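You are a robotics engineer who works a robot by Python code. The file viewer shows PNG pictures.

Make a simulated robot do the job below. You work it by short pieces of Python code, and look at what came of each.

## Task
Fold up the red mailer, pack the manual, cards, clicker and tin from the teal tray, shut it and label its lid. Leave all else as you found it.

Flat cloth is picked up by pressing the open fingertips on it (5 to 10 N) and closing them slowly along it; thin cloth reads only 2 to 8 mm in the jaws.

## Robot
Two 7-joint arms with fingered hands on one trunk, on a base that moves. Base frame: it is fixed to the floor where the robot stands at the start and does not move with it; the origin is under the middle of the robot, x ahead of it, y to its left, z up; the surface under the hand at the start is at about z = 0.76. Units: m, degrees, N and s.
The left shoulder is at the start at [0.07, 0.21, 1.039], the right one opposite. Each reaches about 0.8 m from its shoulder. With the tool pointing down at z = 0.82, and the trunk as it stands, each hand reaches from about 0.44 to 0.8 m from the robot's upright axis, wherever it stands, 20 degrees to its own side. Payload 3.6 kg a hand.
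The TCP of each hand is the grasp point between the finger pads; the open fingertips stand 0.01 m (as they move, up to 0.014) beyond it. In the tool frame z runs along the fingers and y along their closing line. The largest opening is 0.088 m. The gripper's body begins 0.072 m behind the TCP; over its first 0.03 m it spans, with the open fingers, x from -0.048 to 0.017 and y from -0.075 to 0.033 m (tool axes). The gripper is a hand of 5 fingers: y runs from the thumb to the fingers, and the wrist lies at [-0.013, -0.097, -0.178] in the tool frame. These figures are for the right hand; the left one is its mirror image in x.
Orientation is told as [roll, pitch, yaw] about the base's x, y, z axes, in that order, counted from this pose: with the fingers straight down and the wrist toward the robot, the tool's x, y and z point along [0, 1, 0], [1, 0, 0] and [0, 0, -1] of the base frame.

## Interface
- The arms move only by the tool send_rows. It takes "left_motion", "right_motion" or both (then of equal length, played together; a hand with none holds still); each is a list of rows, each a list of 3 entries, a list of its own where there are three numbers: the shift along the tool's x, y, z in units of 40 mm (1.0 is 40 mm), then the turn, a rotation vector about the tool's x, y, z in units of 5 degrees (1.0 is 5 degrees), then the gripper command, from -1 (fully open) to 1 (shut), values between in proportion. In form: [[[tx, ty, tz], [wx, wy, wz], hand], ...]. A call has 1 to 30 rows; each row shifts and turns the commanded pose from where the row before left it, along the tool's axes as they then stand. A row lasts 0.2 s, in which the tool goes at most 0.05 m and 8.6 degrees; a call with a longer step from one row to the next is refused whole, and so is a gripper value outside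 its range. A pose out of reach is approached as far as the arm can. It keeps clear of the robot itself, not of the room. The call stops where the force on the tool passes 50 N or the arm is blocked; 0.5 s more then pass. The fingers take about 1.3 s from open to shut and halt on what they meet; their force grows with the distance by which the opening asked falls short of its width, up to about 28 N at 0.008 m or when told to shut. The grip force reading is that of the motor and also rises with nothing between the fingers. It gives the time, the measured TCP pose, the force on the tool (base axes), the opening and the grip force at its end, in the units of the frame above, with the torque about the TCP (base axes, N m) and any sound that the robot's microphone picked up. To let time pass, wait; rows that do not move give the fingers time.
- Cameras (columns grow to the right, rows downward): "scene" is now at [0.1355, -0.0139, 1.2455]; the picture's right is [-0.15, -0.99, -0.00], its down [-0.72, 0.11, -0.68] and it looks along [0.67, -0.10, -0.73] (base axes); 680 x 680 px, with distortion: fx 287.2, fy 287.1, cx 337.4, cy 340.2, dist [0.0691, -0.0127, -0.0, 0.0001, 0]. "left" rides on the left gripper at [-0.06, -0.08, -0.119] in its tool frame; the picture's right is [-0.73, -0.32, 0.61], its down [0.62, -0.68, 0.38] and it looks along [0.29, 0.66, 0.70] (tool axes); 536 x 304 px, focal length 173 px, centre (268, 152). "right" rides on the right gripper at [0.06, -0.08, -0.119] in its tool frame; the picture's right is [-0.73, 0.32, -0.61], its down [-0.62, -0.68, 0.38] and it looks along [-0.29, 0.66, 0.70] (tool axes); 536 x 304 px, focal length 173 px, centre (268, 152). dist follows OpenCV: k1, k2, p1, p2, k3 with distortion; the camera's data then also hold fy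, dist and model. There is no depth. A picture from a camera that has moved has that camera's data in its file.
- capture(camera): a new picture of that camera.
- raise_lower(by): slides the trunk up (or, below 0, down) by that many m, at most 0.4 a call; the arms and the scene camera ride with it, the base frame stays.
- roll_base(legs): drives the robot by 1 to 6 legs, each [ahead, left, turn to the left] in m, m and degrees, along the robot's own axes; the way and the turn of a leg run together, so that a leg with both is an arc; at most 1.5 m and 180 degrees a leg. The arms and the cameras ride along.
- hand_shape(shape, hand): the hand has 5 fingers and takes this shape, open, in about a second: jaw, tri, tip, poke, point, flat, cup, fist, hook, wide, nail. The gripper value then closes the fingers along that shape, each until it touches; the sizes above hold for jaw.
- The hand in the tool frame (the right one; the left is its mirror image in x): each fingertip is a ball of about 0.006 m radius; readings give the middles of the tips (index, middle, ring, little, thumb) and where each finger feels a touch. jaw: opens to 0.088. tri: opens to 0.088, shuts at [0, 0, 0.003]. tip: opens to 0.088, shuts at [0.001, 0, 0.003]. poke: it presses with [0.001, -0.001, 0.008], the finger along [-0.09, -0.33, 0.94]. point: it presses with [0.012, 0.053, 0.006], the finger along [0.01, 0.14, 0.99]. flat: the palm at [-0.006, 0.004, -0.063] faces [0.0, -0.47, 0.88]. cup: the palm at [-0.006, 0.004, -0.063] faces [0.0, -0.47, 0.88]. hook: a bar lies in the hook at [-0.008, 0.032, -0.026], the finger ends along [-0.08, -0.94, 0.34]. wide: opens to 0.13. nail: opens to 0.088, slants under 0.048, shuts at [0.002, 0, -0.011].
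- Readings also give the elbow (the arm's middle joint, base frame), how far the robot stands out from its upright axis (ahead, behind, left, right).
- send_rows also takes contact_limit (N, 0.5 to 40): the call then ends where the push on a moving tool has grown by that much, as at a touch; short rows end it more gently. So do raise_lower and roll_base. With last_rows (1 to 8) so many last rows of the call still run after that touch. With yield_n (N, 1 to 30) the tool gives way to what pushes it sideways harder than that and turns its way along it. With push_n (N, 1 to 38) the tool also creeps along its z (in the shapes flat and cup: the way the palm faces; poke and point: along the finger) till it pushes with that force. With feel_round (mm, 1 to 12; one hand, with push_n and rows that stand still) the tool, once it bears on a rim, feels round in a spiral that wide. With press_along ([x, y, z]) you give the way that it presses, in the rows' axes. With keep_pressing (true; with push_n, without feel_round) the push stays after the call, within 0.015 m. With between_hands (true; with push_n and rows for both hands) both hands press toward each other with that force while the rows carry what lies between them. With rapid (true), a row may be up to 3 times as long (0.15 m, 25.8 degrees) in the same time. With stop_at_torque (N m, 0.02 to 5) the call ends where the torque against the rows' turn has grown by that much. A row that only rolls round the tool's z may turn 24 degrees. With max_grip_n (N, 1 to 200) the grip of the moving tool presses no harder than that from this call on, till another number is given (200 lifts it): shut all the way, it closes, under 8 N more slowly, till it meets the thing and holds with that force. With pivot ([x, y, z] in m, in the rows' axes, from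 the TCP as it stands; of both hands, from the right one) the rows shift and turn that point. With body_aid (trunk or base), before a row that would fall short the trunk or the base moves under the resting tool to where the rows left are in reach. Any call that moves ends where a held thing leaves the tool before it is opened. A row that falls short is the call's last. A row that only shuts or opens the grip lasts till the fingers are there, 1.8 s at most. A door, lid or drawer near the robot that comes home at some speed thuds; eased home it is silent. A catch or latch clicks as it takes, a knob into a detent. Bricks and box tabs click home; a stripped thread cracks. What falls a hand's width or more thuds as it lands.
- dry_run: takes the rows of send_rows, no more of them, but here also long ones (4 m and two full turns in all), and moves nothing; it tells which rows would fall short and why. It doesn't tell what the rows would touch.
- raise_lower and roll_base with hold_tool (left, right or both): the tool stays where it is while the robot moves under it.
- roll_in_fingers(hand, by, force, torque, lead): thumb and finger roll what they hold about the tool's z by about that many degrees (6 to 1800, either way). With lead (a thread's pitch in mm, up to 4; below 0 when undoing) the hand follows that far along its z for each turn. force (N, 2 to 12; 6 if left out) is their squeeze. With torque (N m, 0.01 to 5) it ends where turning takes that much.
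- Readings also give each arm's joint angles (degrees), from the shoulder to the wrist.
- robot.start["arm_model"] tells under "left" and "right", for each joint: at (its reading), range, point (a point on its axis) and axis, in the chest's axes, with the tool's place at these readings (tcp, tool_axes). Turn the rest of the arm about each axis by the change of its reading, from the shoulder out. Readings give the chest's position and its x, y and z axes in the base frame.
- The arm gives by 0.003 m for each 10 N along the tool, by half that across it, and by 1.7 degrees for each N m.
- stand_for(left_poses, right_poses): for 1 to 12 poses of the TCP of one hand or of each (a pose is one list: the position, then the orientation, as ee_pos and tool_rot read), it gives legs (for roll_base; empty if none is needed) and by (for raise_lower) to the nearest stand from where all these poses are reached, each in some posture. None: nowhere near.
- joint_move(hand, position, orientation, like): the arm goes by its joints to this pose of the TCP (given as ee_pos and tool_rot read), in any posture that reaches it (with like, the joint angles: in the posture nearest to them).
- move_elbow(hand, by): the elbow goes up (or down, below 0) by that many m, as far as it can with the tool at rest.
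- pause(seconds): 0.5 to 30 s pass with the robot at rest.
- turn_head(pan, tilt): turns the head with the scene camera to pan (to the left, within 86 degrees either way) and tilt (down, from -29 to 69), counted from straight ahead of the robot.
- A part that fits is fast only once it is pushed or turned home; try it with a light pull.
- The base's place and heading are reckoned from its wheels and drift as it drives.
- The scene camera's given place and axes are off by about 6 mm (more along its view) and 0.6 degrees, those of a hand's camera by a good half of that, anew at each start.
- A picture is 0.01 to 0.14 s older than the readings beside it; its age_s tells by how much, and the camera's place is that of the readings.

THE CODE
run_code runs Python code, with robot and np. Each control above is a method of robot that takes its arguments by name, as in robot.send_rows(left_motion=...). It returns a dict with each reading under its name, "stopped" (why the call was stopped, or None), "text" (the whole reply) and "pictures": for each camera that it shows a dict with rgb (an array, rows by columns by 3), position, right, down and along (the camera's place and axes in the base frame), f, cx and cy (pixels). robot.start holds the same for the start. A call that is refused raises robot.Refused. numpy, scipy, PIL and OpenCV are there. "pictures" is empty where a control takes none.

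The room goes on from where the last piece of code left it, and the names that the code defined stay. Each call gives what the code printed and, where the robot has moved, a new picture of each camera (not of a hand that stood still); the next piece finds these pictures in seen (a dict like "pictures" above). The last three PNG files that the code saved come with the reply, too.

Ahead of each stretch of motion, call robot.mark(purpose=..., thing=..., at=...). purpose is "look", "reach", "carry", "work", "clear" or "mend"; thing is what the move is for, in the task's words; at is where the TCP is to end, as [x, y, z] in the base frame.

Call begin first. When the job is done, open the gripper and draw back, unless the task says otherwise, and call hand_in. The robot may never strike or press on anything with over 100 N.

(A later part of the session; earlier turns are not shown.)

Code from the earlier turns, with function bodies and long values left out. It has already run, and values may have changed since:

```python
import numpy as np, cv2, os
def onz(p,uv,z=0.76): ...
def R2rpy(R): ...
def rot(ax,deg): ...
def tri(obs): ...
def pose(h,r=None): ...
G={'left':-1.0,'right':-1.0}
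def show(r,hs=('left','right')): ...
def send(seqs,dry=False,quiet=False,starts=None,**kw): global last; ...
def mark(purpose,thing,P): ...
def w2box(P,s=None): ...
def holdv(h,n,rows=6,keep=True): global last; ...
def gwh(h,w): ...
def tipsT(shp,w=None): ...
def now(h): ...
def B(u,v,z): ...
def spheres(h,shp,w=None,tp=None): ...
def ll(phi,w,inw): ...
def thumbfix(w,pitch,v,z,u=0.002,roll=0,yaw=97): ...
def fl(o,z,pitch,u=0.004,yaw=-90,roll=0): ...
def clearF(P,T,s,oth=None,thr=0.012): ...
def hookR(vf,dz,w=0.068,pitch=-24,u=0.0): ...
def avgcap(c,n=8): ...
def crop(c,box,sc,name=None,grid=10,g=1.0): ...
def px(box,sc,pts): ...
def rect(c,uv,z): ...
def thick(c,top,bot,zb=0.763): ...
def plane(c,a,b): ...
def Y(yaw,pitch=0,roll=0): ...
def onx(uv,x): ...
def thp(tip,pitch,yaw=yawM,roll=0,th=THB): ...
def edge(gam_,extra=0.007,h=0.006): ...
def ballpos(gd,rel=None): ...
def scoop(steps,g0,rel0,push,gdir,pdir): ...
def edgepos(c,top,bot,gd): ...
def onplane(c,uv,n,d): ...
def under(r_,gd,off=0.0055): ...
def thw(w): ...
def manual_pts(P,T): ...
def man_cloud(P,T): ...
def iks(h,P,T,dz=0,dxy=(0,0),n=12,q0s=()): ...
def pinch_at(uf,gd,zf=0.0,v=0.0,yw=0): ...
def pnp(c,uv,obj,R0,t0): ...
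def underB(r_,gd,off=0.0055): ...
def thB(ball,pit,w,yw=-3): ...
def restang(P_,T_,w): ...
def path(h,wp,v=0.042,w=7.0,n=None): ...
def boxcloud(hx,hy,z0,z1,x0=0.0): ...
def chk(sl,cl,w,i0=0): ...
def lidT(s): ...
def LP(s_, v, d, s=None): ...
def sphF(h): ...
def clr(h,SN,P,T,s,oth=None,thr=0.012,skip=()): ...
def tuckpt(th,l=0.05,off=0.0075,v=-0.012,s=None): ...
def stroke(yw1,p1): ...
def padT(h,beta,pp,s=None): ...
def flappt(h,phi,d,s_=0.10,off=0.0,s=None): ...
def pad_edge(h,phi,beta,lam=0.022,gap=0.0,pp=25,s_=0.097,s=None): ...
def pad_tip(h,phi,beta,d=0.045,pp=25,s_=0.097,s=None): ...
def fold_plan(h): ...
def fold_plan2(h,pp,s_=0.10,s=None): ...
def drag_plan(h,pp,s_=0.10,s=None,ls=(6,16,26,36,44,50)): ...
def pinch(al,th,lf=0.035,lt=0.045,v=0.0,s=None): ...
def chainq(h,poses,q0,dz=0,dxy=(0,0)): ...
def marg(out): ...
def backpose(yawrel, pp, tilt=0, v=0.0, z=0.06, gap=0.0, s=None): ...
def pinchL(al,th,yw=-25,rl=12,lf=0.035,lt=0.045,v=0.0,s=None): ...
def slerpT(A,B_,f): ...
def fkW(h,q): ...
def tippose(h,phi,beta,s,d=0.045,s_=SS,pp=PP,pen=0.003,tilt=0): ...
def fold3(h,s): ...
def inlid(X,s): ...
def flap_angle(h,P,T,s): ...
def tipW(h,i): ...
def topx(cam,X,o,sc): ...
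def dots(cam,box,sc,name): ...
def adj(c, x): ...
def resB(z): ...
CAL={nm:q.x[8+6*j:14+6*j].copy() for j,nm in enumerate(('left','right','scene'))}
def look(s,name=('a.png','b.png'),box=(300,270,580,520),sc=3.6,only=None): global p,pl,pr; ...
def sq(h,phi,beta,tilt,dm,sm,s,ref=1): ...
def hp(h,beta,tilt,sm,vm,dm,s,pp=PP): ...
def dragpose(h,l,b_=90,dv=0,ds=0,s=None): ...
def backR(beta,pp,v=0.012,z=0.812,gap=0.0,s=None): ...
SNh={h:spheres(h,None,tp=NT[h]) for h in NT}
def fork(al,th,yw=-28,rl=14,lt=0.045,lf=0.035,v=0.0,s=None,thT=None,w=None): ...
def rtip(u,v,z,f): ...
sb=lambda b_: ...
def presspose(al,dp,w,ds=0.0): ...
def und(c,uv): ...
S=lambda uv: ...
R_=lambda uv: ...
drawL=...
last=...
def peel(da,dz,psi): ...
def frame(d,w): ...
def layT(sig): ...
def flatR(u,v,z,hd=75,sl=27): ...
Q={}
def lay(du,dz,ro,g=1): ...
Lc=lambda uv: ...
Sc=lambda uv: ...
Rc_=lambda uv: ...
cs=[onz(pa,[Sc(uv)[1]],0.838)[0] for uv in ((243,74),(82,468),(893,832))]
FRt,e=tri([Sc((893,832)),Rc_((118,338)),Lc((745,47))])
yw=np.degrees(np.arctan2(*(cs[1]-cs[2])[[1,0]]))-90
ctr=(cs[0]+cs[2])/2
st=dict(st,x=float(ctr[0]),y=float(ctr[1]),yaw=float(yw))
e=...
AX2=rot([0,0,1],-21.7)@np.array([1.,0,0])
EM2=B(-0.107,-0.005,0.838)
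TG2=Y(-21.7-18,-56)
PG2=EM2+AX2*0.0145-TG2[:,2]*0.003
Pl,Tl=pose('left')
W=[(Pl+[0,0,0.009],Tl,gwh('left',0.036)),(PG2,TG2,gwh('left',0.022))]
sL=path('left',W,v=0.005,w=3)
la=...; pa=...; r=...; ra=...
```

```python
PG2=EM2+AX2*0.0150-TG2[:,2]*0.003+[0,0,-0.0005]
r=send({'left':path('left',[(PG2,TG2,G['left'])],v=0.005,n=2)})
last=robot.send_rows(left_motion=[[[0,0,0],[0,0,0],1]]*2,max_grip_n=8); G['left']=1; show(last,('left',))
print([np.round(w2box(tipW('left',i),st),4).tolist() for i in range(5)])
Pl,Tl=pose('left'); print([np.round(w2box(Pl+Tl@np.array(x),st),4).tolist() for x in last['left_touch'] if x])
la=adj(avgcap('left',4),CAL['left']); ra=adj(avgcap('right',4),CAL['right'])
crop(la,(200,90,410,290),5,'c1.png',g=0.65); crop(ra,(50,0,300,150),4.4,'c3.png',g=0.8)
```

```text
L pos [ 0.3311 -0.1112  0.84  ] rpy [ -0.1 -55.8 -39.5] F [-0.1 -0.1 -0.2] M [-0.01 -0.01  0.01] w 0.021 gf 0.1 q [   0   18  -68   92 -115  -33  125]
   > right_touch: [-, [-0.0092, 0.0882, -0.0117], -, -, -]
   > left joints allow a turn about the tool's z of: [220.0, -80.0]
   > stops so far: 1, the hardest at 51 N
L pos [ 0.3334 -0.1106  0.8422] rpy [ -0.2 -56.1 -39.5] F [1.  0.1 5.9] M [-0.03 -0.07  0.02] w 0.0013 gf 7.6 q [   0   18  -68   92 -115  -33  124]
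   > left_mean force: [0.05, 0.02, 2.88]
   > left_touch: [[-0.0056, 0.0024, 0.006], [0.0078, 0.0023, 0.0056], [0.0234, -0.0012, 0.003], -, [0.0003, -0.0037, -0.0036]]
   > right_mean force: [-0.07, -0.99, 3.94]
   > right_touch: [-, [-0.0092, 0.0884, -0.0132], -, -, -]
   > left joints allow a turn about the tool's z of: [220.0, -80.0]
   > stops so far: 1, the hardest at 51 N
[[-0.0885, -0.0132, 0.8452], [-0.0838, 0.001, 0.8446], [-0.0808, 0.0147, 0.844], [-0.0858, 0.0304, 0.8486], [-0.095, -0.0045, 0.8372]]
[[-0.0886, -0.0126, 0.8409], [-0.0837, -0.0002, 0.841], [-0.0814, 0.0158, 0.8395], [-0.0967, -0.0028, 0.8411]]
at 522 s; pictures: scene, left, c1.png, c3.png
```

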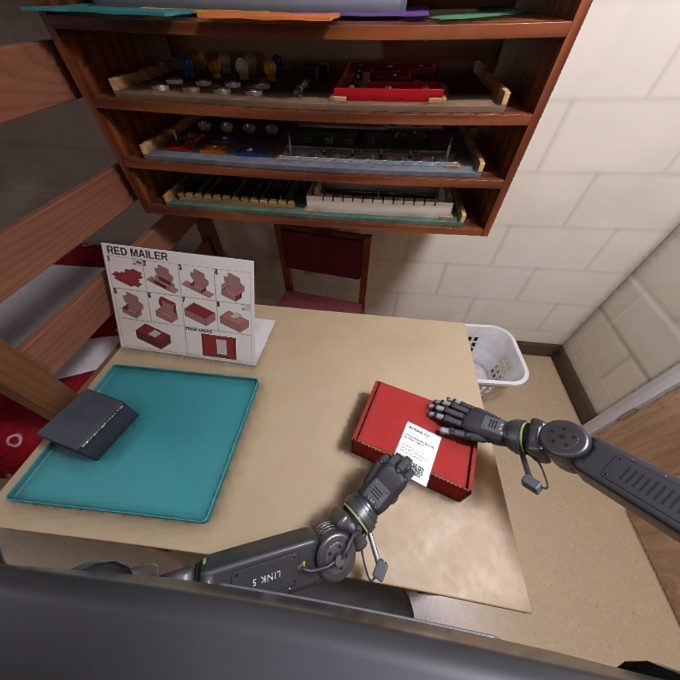

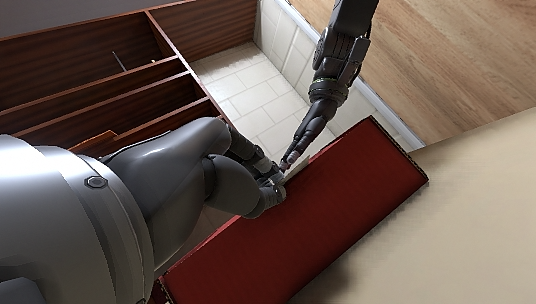

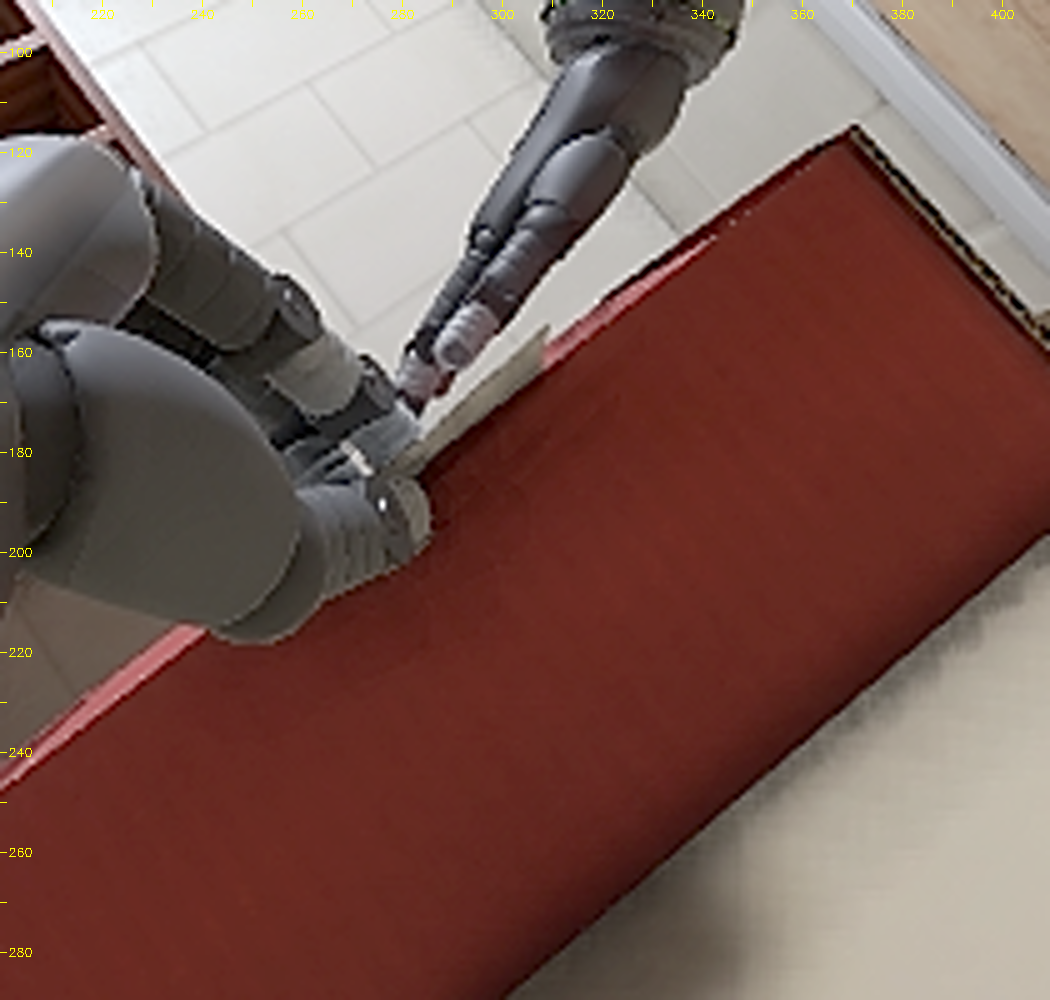

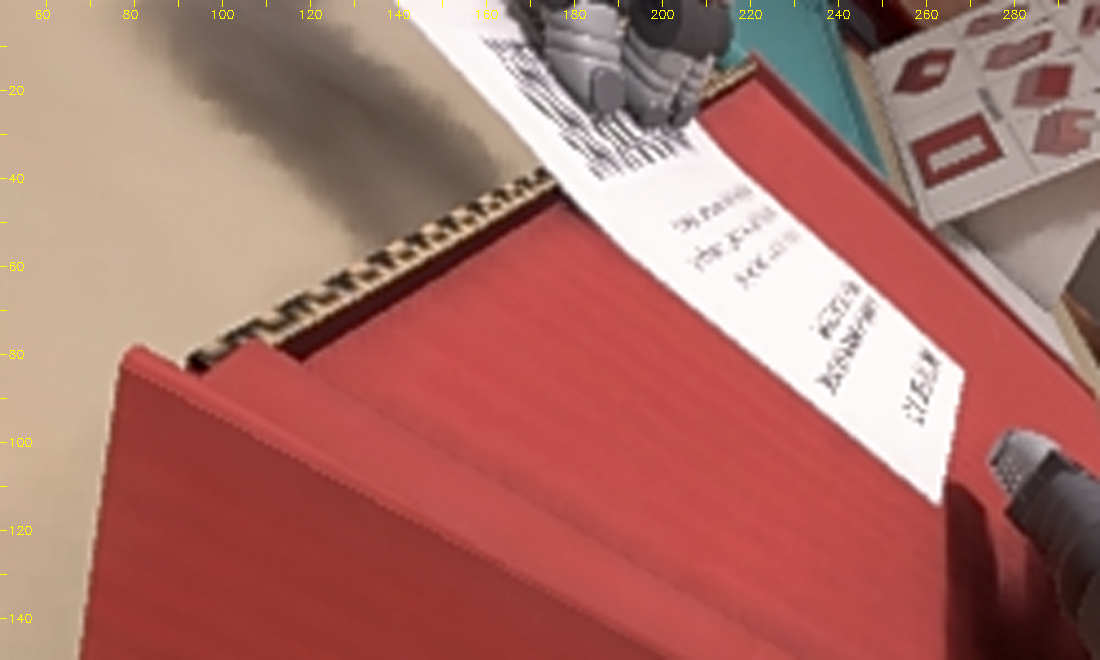

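```python
Pl,Tl=pose('left'); pv=np.array([0.002,0.001,0.002]); C0=Pl+Tl@pv; NAX2=np.cross([0,0,1.],AX2)
def peel2(da,dz,psi): T=rot(NAX2,psi)@Tl; return C0+AX2*da+[0,0,dz]-T@pv,T,1
sL=path('left',[peel2(0.002,0.012,2),peel2(0.008,0.036,4)],v=0.006,w=3)
mark('mend','label',sL[-1][0])
r=send({'left':sL+[sL[-1]]*2},contact_limit=12)
pa=adj(avgcap('scene',4),CAL['scene']); la=adj(avgcap('left',4),CAL['left']); ra=adj(avgcap('right',4),CAL['right'])
crop(la,(200,90,410,290),5,'c1.png',g=0.65); crop(pa,(340,370,490,520),6.8,'c2.png',g=0.8); crop(ra,(50,0,300,150),4.4,'c3.png',g=0.8)
```

```text
L pos [ 0.3389 -0.115   0.8755] rpy [ -1.7 -51.7 -38.2] F [-0.6 -0.4  1.2] M [ 0.   -0.04 -0.01] w 0.0007 gf 8.1 q [  -9   15  -56  102 -102  -18  105]
   > left_mean force: [-0.01, 0.09, 0.25]
   > left_touch: [[-0.0051, -0.0006, 0.0032], [0.0095, 0.0011, 0.0015], -, -, [0.0, -0.0008, 0.0022]]
   > right_mean force: [-0.2, 0.08, 4.07]
   > right_touch: [-, [-0.0085, 0.0882, -0.0131], -, -, -]
   > left joints allow a turn about the tool's z of: [230.0, -60.0]
   > stops so far: 1, the hardest at 51 N
at 525 s; pictures: scene, left, c1.png, c2.png, c3.png
```

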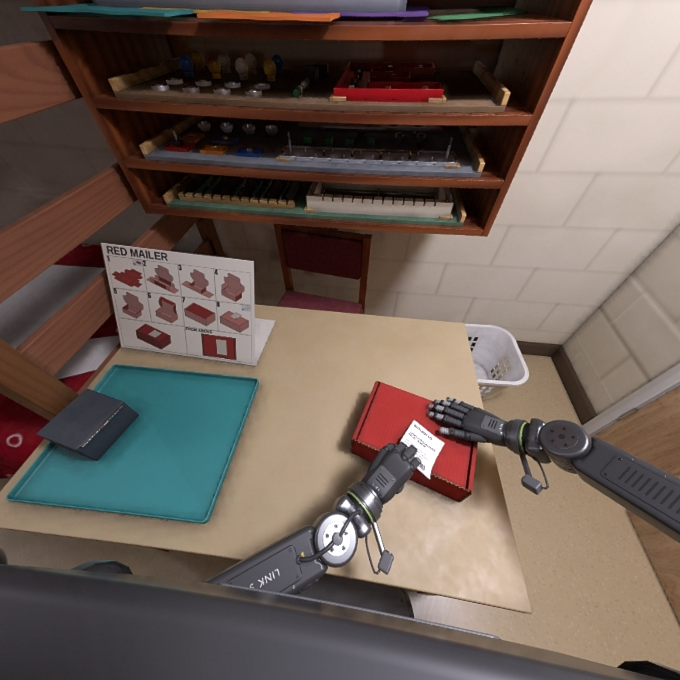

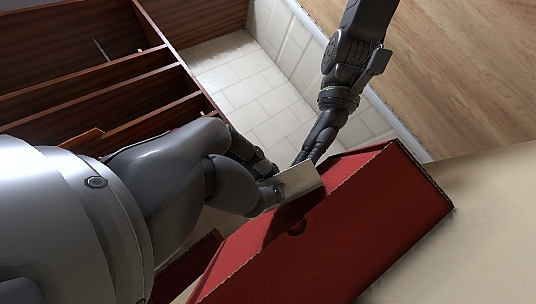

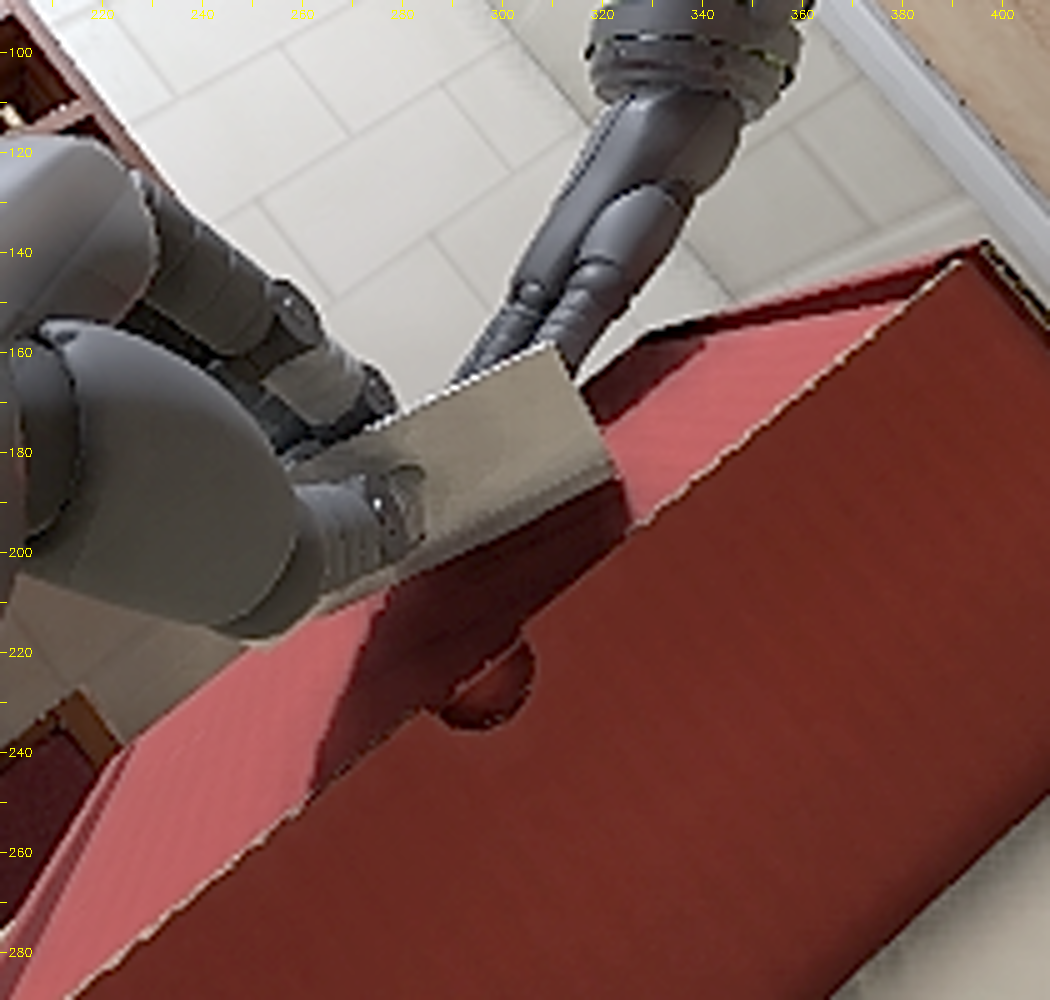

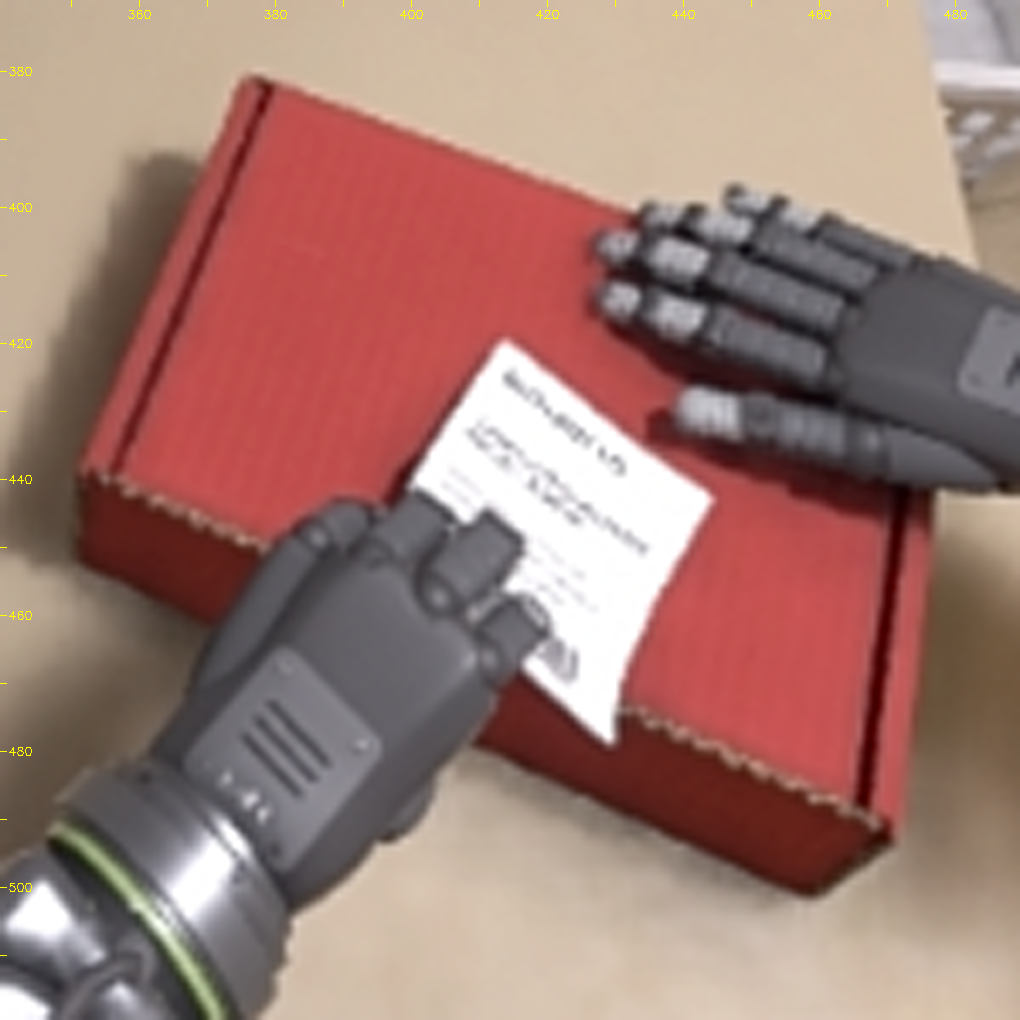

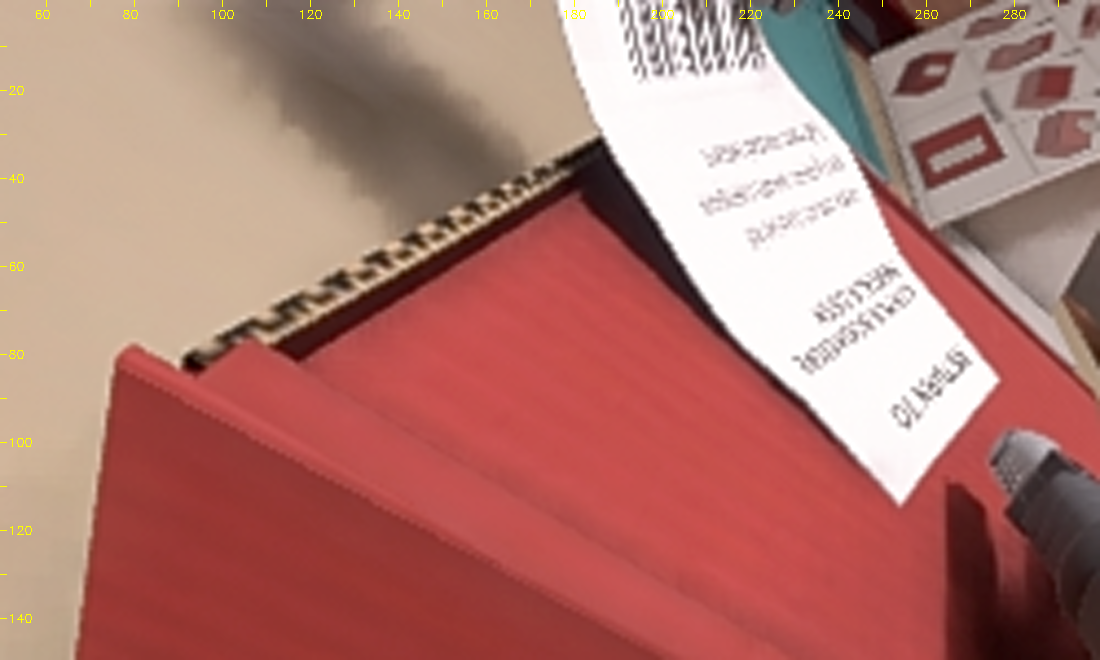

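```python
Sc=lambda uv:(pa,px((340,370,0,0),6.8,[uv])[0])
fL,fR=[onz(pa,[Sc(uv)[1]],0.8375)[0] for uv in ((505,339),(712,497))]
cs=[onz(pa,[Sc(uv)[1]],0.838)[0] for uv in ((246,74),(83,468),(893,833))]
yw=np.degrees(np.arctan2(*(cs[1]-cs[2])[[1,0]]))-90; ctr=(cs[0]+cs[2])/2; st=dict(st,x=float(ctr[0]),y=float(ctr[1]),yaw=float(yw)); vax=rot([0,0,1],st['yaw'])@np.array([0,1.,0]); uvec=rot([0,0,1],st['yaw'])@np.array([1.,0,0])
ly=np.degrees(np.arctan2(*(fL-fR)[[1,0]]))-90; fm=(fL+fR)/2; Pl,Tl=pose('left')
print(st['yaw'],ly,np.round(w2box(fm,st),4),np.round(w2box(Pl+Tl@pv,st),4),np.linalg.norm(fL-fR))
Rz=rot([0,0,1],st['yaw']-ly); tg=B(0.055,-0.020,fm[2]); PN=tg+Rz@(Pl-fm)-[0,0,0.002]; TN=Rz@Tl; print(np.round(PN,3),np.round(R2rpy(TN)),np.round(w2box(PN+TN@pv,st),4))
Pr,Tr=pose('right'); WR=flatR(0.043,-0.045,0.838+0.03,75,28)
n=10; wl=[(Pl+[0,0,0.002],Tl,1),(PN,TN,1)]
sL=[(Pl,Tl,1)]*2+path('left',[(PN,TN,1)],n=n); sR=path('right',[(Pr+[0,0,0.02],Tr,-1),WR],v=0.012,n=5); sR+=[sR[-1]]*(len(sL)-len(sR))
r=send({'left':sL,'right':sR},dry=True)
if 'every row' in r['text']:
    mark('mend','label',PN)
    r=send({'left':sL,'right':sR})
    TGT=np.array([B(u,-0.02+v,0.838) for u,v in ((0.056,0.038),(0.056,-0.038),(-0.056,-0.038),(-0.056,0.038))])
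    pa=adj(avgcap('scene',4),CAL['scene']); la=adj(avgcap('left',4),CAL['left']); ra=adj(avgcap('right',4),CAL['right'])
    drawL(la,(220,120,400,284),6,'c1.png',TGT); drawL(pa,(340,370,490,520),6.8,'c2.png',TGT); drawL(ra,(170,10,330,160),6,'c3.png',TGT)
```

```text
-16.62081580808656 -35.57877203625549 [ 0.006  -0.0254  0.8375] [-0.083  -0.0066  0.875 ] 0.07602986668854236
[ 0.378 -0.153  0.873] [ -2. -52. -19.] [-0.0353 -0.0312  0.873 ]
every row is in reach
left fingertips at the last pose, as now bent (base frame): [[0.435, -0.371, 0.875], [0.438, -0.356, 0.876], [0.438, -0.342, 0.875], [0.432, -0.328, 0.88], [0.429, -0.364, 0.869]]
right fingertips at the last pose, as now bent (base frame): [[0.49, -0.39, 0.868], [0.509, -0.39, 0.865], [0.524, -0.404, 0.869], [0.533, -0.429, 0.877], [0.452, -0.412, 0.883]]
L pos [ 0.3772 -0.1513  0.8732] rpy [ -2.  -51.9 -19. ] F [-0.5  0.9 -0.1] M [-0.02  0.    0.  ] w 0.0004 gf 8.2 q [  -8   -2  -57   88 -102  -36   98]
R pos [ 0.3994 -0.2559  0.8356] rpy [ 0.2 -8.4 58.5] F [-1.  -1.3 -0.1] M [-0.01 -0.02  0.03] w 0.0001 gf 0.1 q [ 28  71 -68 104 105 -22 -58]
   > left_touch: [[-0.0061, -0.0013, 0.0032], [0.0075, -0.001, 0.0021], -, -, [0.0, -0.0016, 0.0022]]
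   > left joints allow a turn about the tool's z of: [30.0, -10.0]
   > right joints allow a turn about the tool's z of: [0.0, -190.0]
   > stops so far: 1, the hardest at 51 N
at 528 s; pictures: scene, right, left, c1.png, c2.png, c3.png
```

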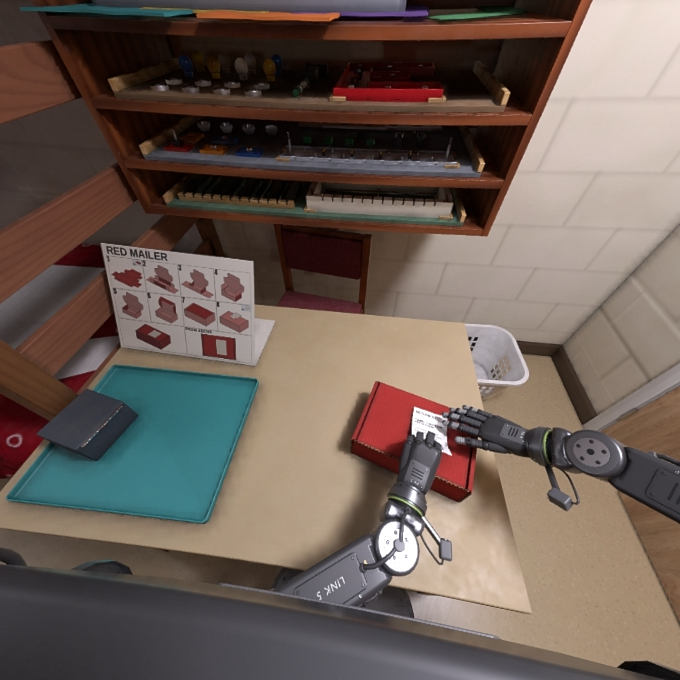

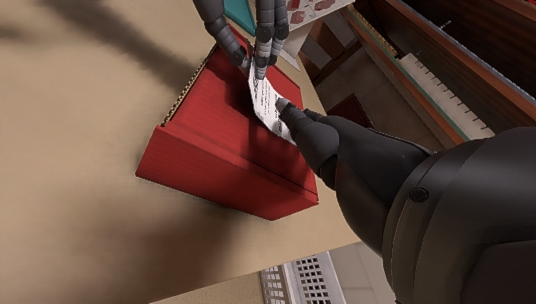

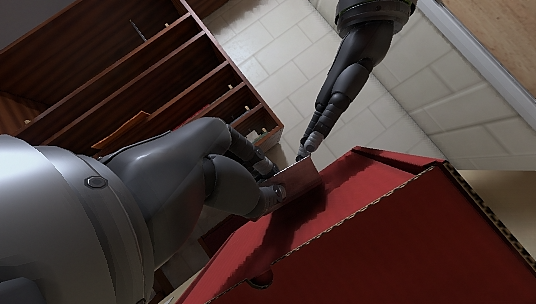

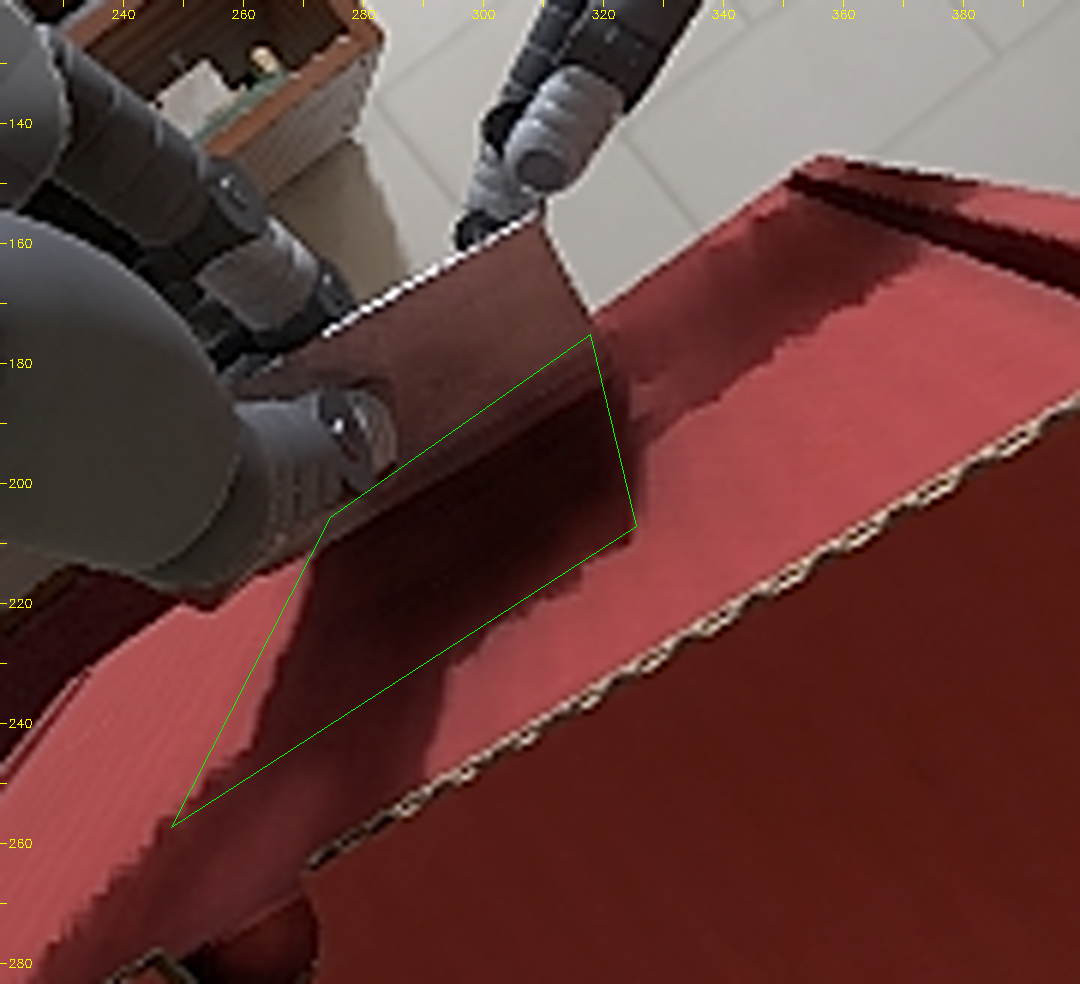

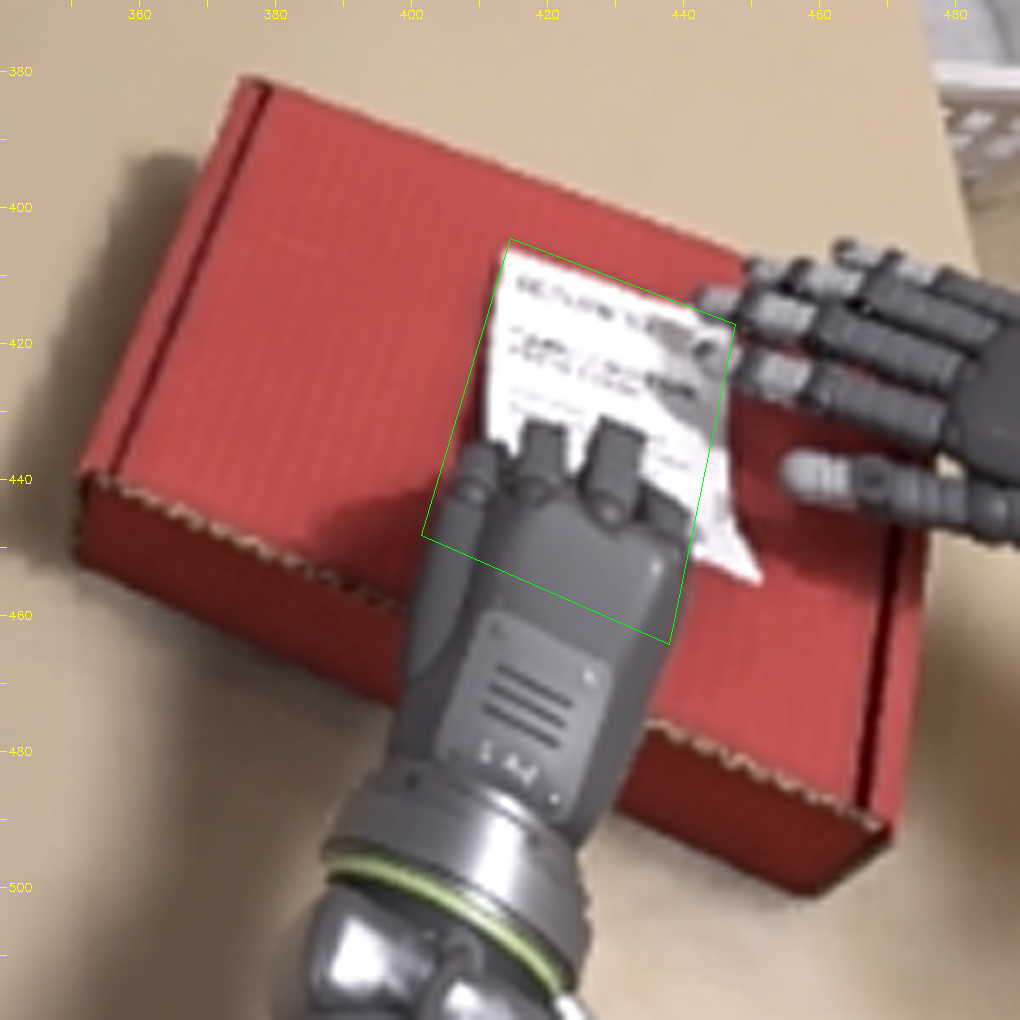

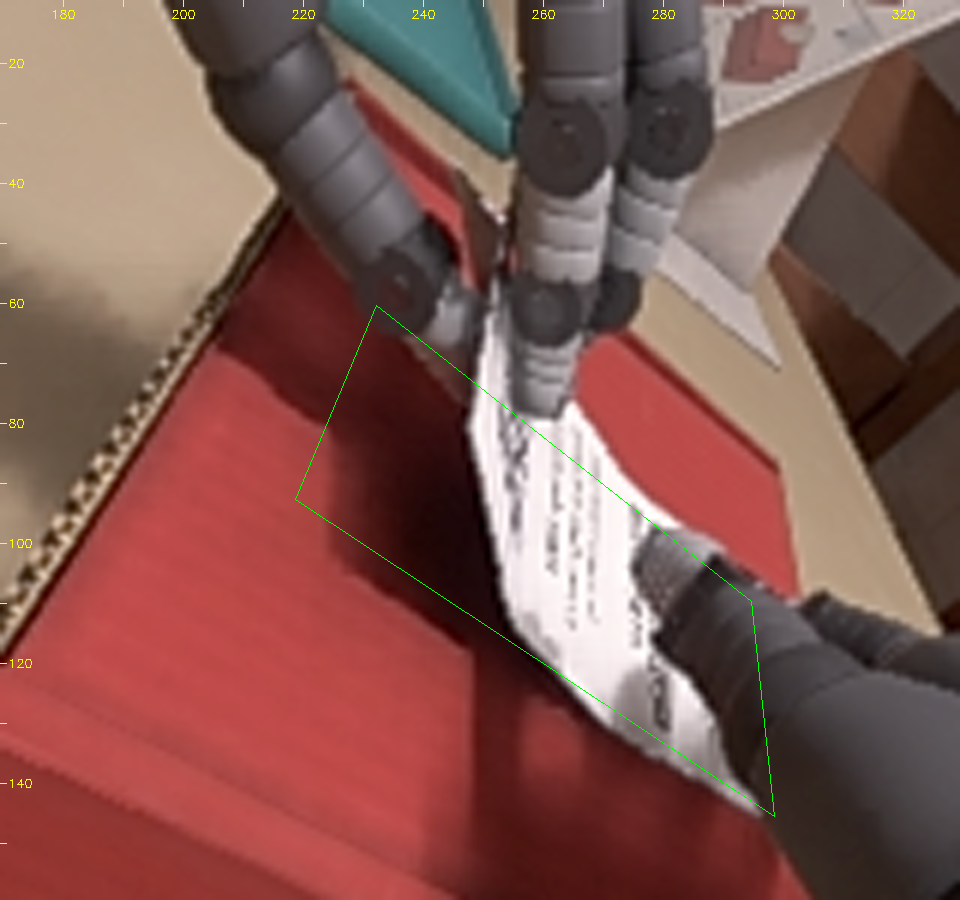

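```python
Sc=lambda uv:(pa,px((340,370,0,0),6.8,[uv])[0]); Lc=lambda uv:(la,px((220,120,0,0),6,[uv])[0]); Rc_=lambda uv:(ra,px((170,10,0,0),6,[uv])[0])
X,e=tri([Sc((762,583)),Lc((540,212))]); print('held R',np.round(w2box(X,st),4),e)
print('held L from right cam at same height',np.round(w2box(onz(ra,[Rc_((455,170))[1]],X[2])[0],st),4))
print('far L',np.round(w2box(onz(pa,[Sc((503,249))[1]],0.838)[0],st),4),'edge L',np.round(w2box(onz(pa,[Sc((487,340))[1]],0.838)[0],st),4))
for uv in ((760,815),(690,775),(605,725),(560,680)): print('edge R',np.round(w2box(onz(ra,[Rc_(uv)[1]],0.838)[0],st),4))
print('box corners by right cam',[np.round(w2box(onz(ra,[uv],0.838)[0],st),4).tolist() for uv in ((156.5,127),(319,206),(227,23))])
print('edge R scene',[np.round(w2box(onz(pa,[Sc(uv)[1]],0.838)[0],st),4).tolist() for uv in ((733,335),(728,400))])
```

```text
held R [-0.043  -0.0722  0.8738] [0.0005, 0.0005]
held L from right cam at same height [-0.0581  0.0031  0.8738]
far L [0.0507 0.0191 0.838 ] edge L [0.0158 0.0156 0.838 ]
edge R [ 0.0516 -0.0605  0.838 ]
edge R [ 0.0315 -0.0622  0.838 ]
edge R [ 0.0096 -0.0637  0.838 ]
edge R [-0.0014 -0.0596  0.838 ]
box corners by right cam [[-0.0822, -0.1281, 0.838], [0.0792, -0.1308, 0.838], [-0.0836, 0.1112, 0.838]]
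edge R scene [[0.0516, -0.0579, 0.838], [0.0282, -0.0605, 0.838]]
at 528 s; pictures: none, as the robot has not moved
```

```python
Pl,Tl=pose('left'); fm=B(0.053,-0.020,0.838)
Rz=rot([0,0,1],-7.5); PN=fm+uvec*0.0025+Rz@(Pl-fm)-[0,0,0.002]; TN=Rz@Tl
sL=path('left',[(PN,TN,1)],v=0.005,w=2.5)
mark('mend','label',PN)
r=send({'left':sL})
pa=adj(avgcap('scene',4),CAL['scene']); la=adj(avgcap('left',4),CAL['left']); ra=adj(avgcap('right',4),CAL['right'])
drawL(la,(220,120,400,284),6,'c1.png',TGT); drawL(pa,(385,385,475,475),11,'c2.png',TGT); drawL(ra,(170,10,330,160),6,'c3.png',TGT)
```

```text
L pos [ 0.3851 -0.1413  0.872 ] rpy [ -2.2 -51.7 -26.4] F [ 0.2 -0.3 -0.7] M [ 0.02 -0.    0.01] w 0.0004 gf 7.7 q [ -6   4 -56  92 -99 -28  99]
   > left_touch: [[-0.0067, -0.0014, 0.0032], [0.0083, -0.0016, 0.0018], -, -, [0.0008, -0.0031, 0.002]]
   > left joints allow a turn about the tool's z of: [20.0, -30.0]
   > stops so far: 1, the hardest at 51 N
at 529 s; pictures: scene, left, c1.png, c2.png, c3.png
```

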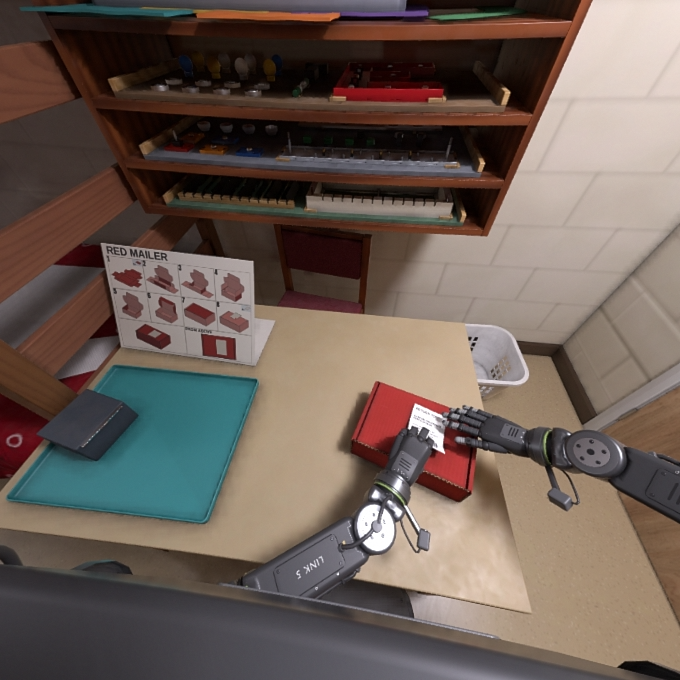

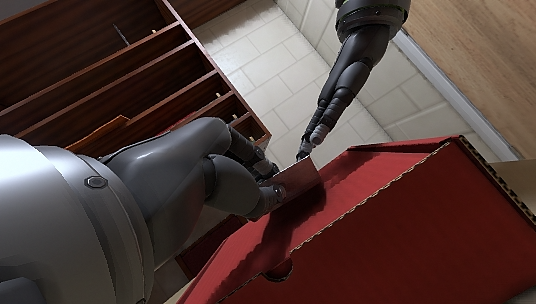

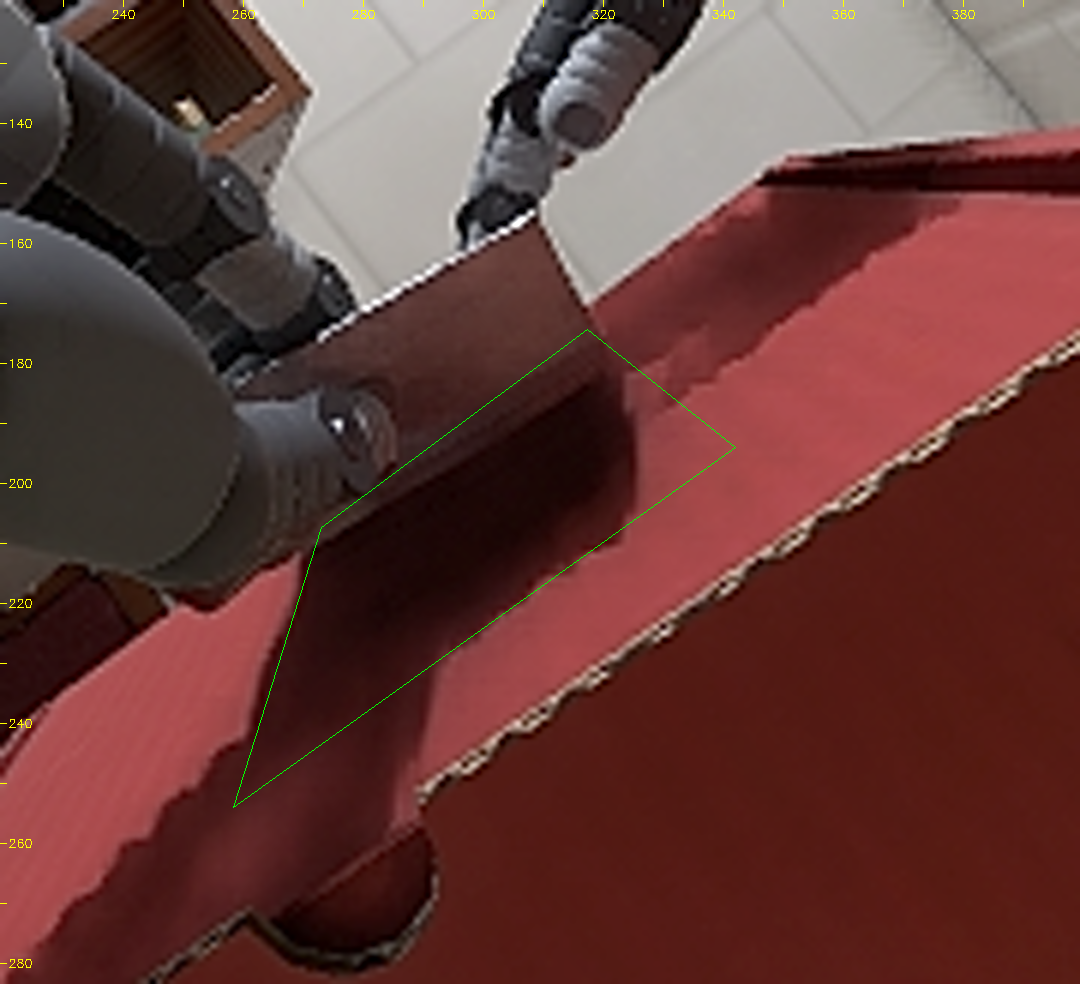

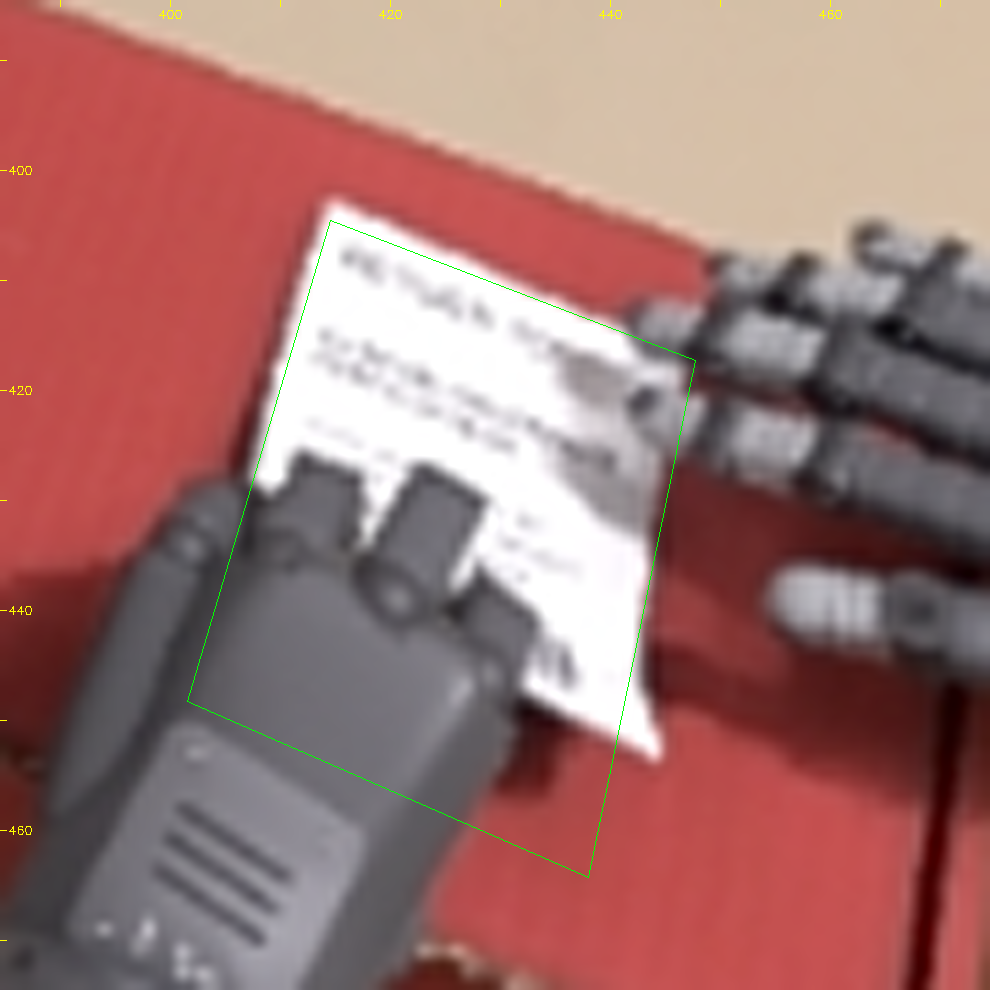

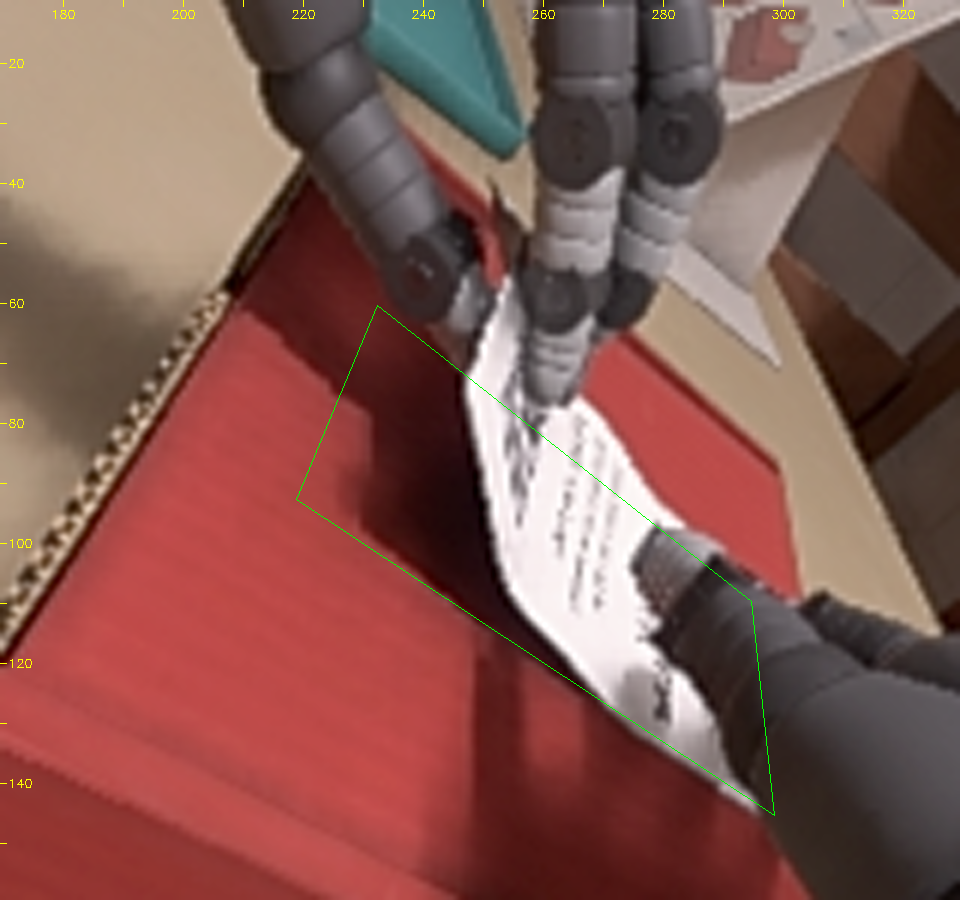

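```python
p2=flatR(0.046,-0.018,0.838+0.012,75,31); p3=flatR(0.046,-0.018,0.838+0.001,75,31)
print(clr('right',SNh['right'],*p3[:2],st,oth=now('left'),thr=0.015))
mark('work','label',p3[0])
r=send({'right':path('right',[p2],v=0.012)})
r=send({'right':path('right',[p3],v=0.004)},contact_limit=3)
holdv('right',15,rows=12)
print([np.round(w2box(tipW('right',i),st),4).tolist() for i in range(4)])
pa=adj(avgcap('scene',4),CAL['scene']); la=adj(avgcap('left',4),CAL['left'])
drawL(la,(220,120,400,284),6,'c1.png',TGT); drawL(pa,(385,385,475,475),11,'c2.png',TGT)
```

```text
['b:f3_8 5', 'lid:f1_8 -7', 'HAND th_10-f0_8 25']
R pos [ 0.4091 -0.2337  0.8255] rpy [ 0.2 -5.6 58.1] F [-0.3  0.3  0. ] M [-0.01  0.01  0.05] w 0.0001 gf 0.0 q [ 32  66 -72 103  89 -23 -40]
   > left_touch: [[-0.006, -0.0015, 0.004], [0.0084, -0.0015, 0.0013], -, -, [0.0011, -0.0014, 0.0023]]
   > right joints allow a turn about the tool's z of: [0.0, -180.0]
   > stops so far: 1, the hardest at 51 N
STOPPED: stopped in row 5 (right hand): the force on the tool changed by as much as was asked; the commanded pose now lies on the row's line, as far along as the tool got
R pos [ 0.4094 -0.23    0.8166] rpy [ 0.  -6.6 58.1] F [1.6 1.  1.5] M [ 0.08 -0.09 -0.02] w 0.0806 gf 0.1 q [ 31  65 -72 102  90 -22 -43]
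   > left_touch: [[-0.0057, -0.0017, 0.0024], [0.0077, -0.0026, 0.0011], -, -, [-0.0001, -0.002, 0.0023]]
   > right_touch: [-, [-0.0094, 0.0893, -0.0134], -, -, -]
   > right joints allow a turn about the tool's z of: [0.0, -190.0]
   > stops so far: 1, the hardest at 51 N
   > stopped in row 5 (right hand): the force on the tool changed by as much as was asked; the commanded pose now lies on the row's line, as far along as the tool got
R pos [ 0.4113 -0.2275  0.8126] rpy [-0.5 -8.4 58.5] F [ 0.6 -1.1 15.4] M [ 1.01 -0.73 -0.04] w 0.0 gf 0.1 q [ 29  64 -70 100  95 -20 -50]
   > left_mean force: [1.01, -0.07, -1.16]
   > left_touch: [[-0.006, -0.0011, 0.0026], [0.0086, -0.0031, 0.0017], -, -, [0.0006, -0.0019, 0.0026]]
   > right_mean force: [-0.43, -1.46, 10.92]
   > right_still pressing with: 15
   > right_touch: [[0.0104, 0.0798, -0.0161], [-0.0095, 0.0895, -0.0151], [-0.0284, 0.0818, -0.016], -, [0.0387, 0.0492, -0.0332]]
   > right joints allow a turn about the tool's z of: [0.0, -180.0]
   > stops so far: 1, the hardest at 51 N
[[0.0264, -0.0173, 0.8454], [0.0461, -0.0135, 0.8436], [0.0617, -0.0266, 0.8448], [0.0747, -0.049, 0.8543]]
at 535 s; pictures: scene, right, c1.png, c2.png
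```

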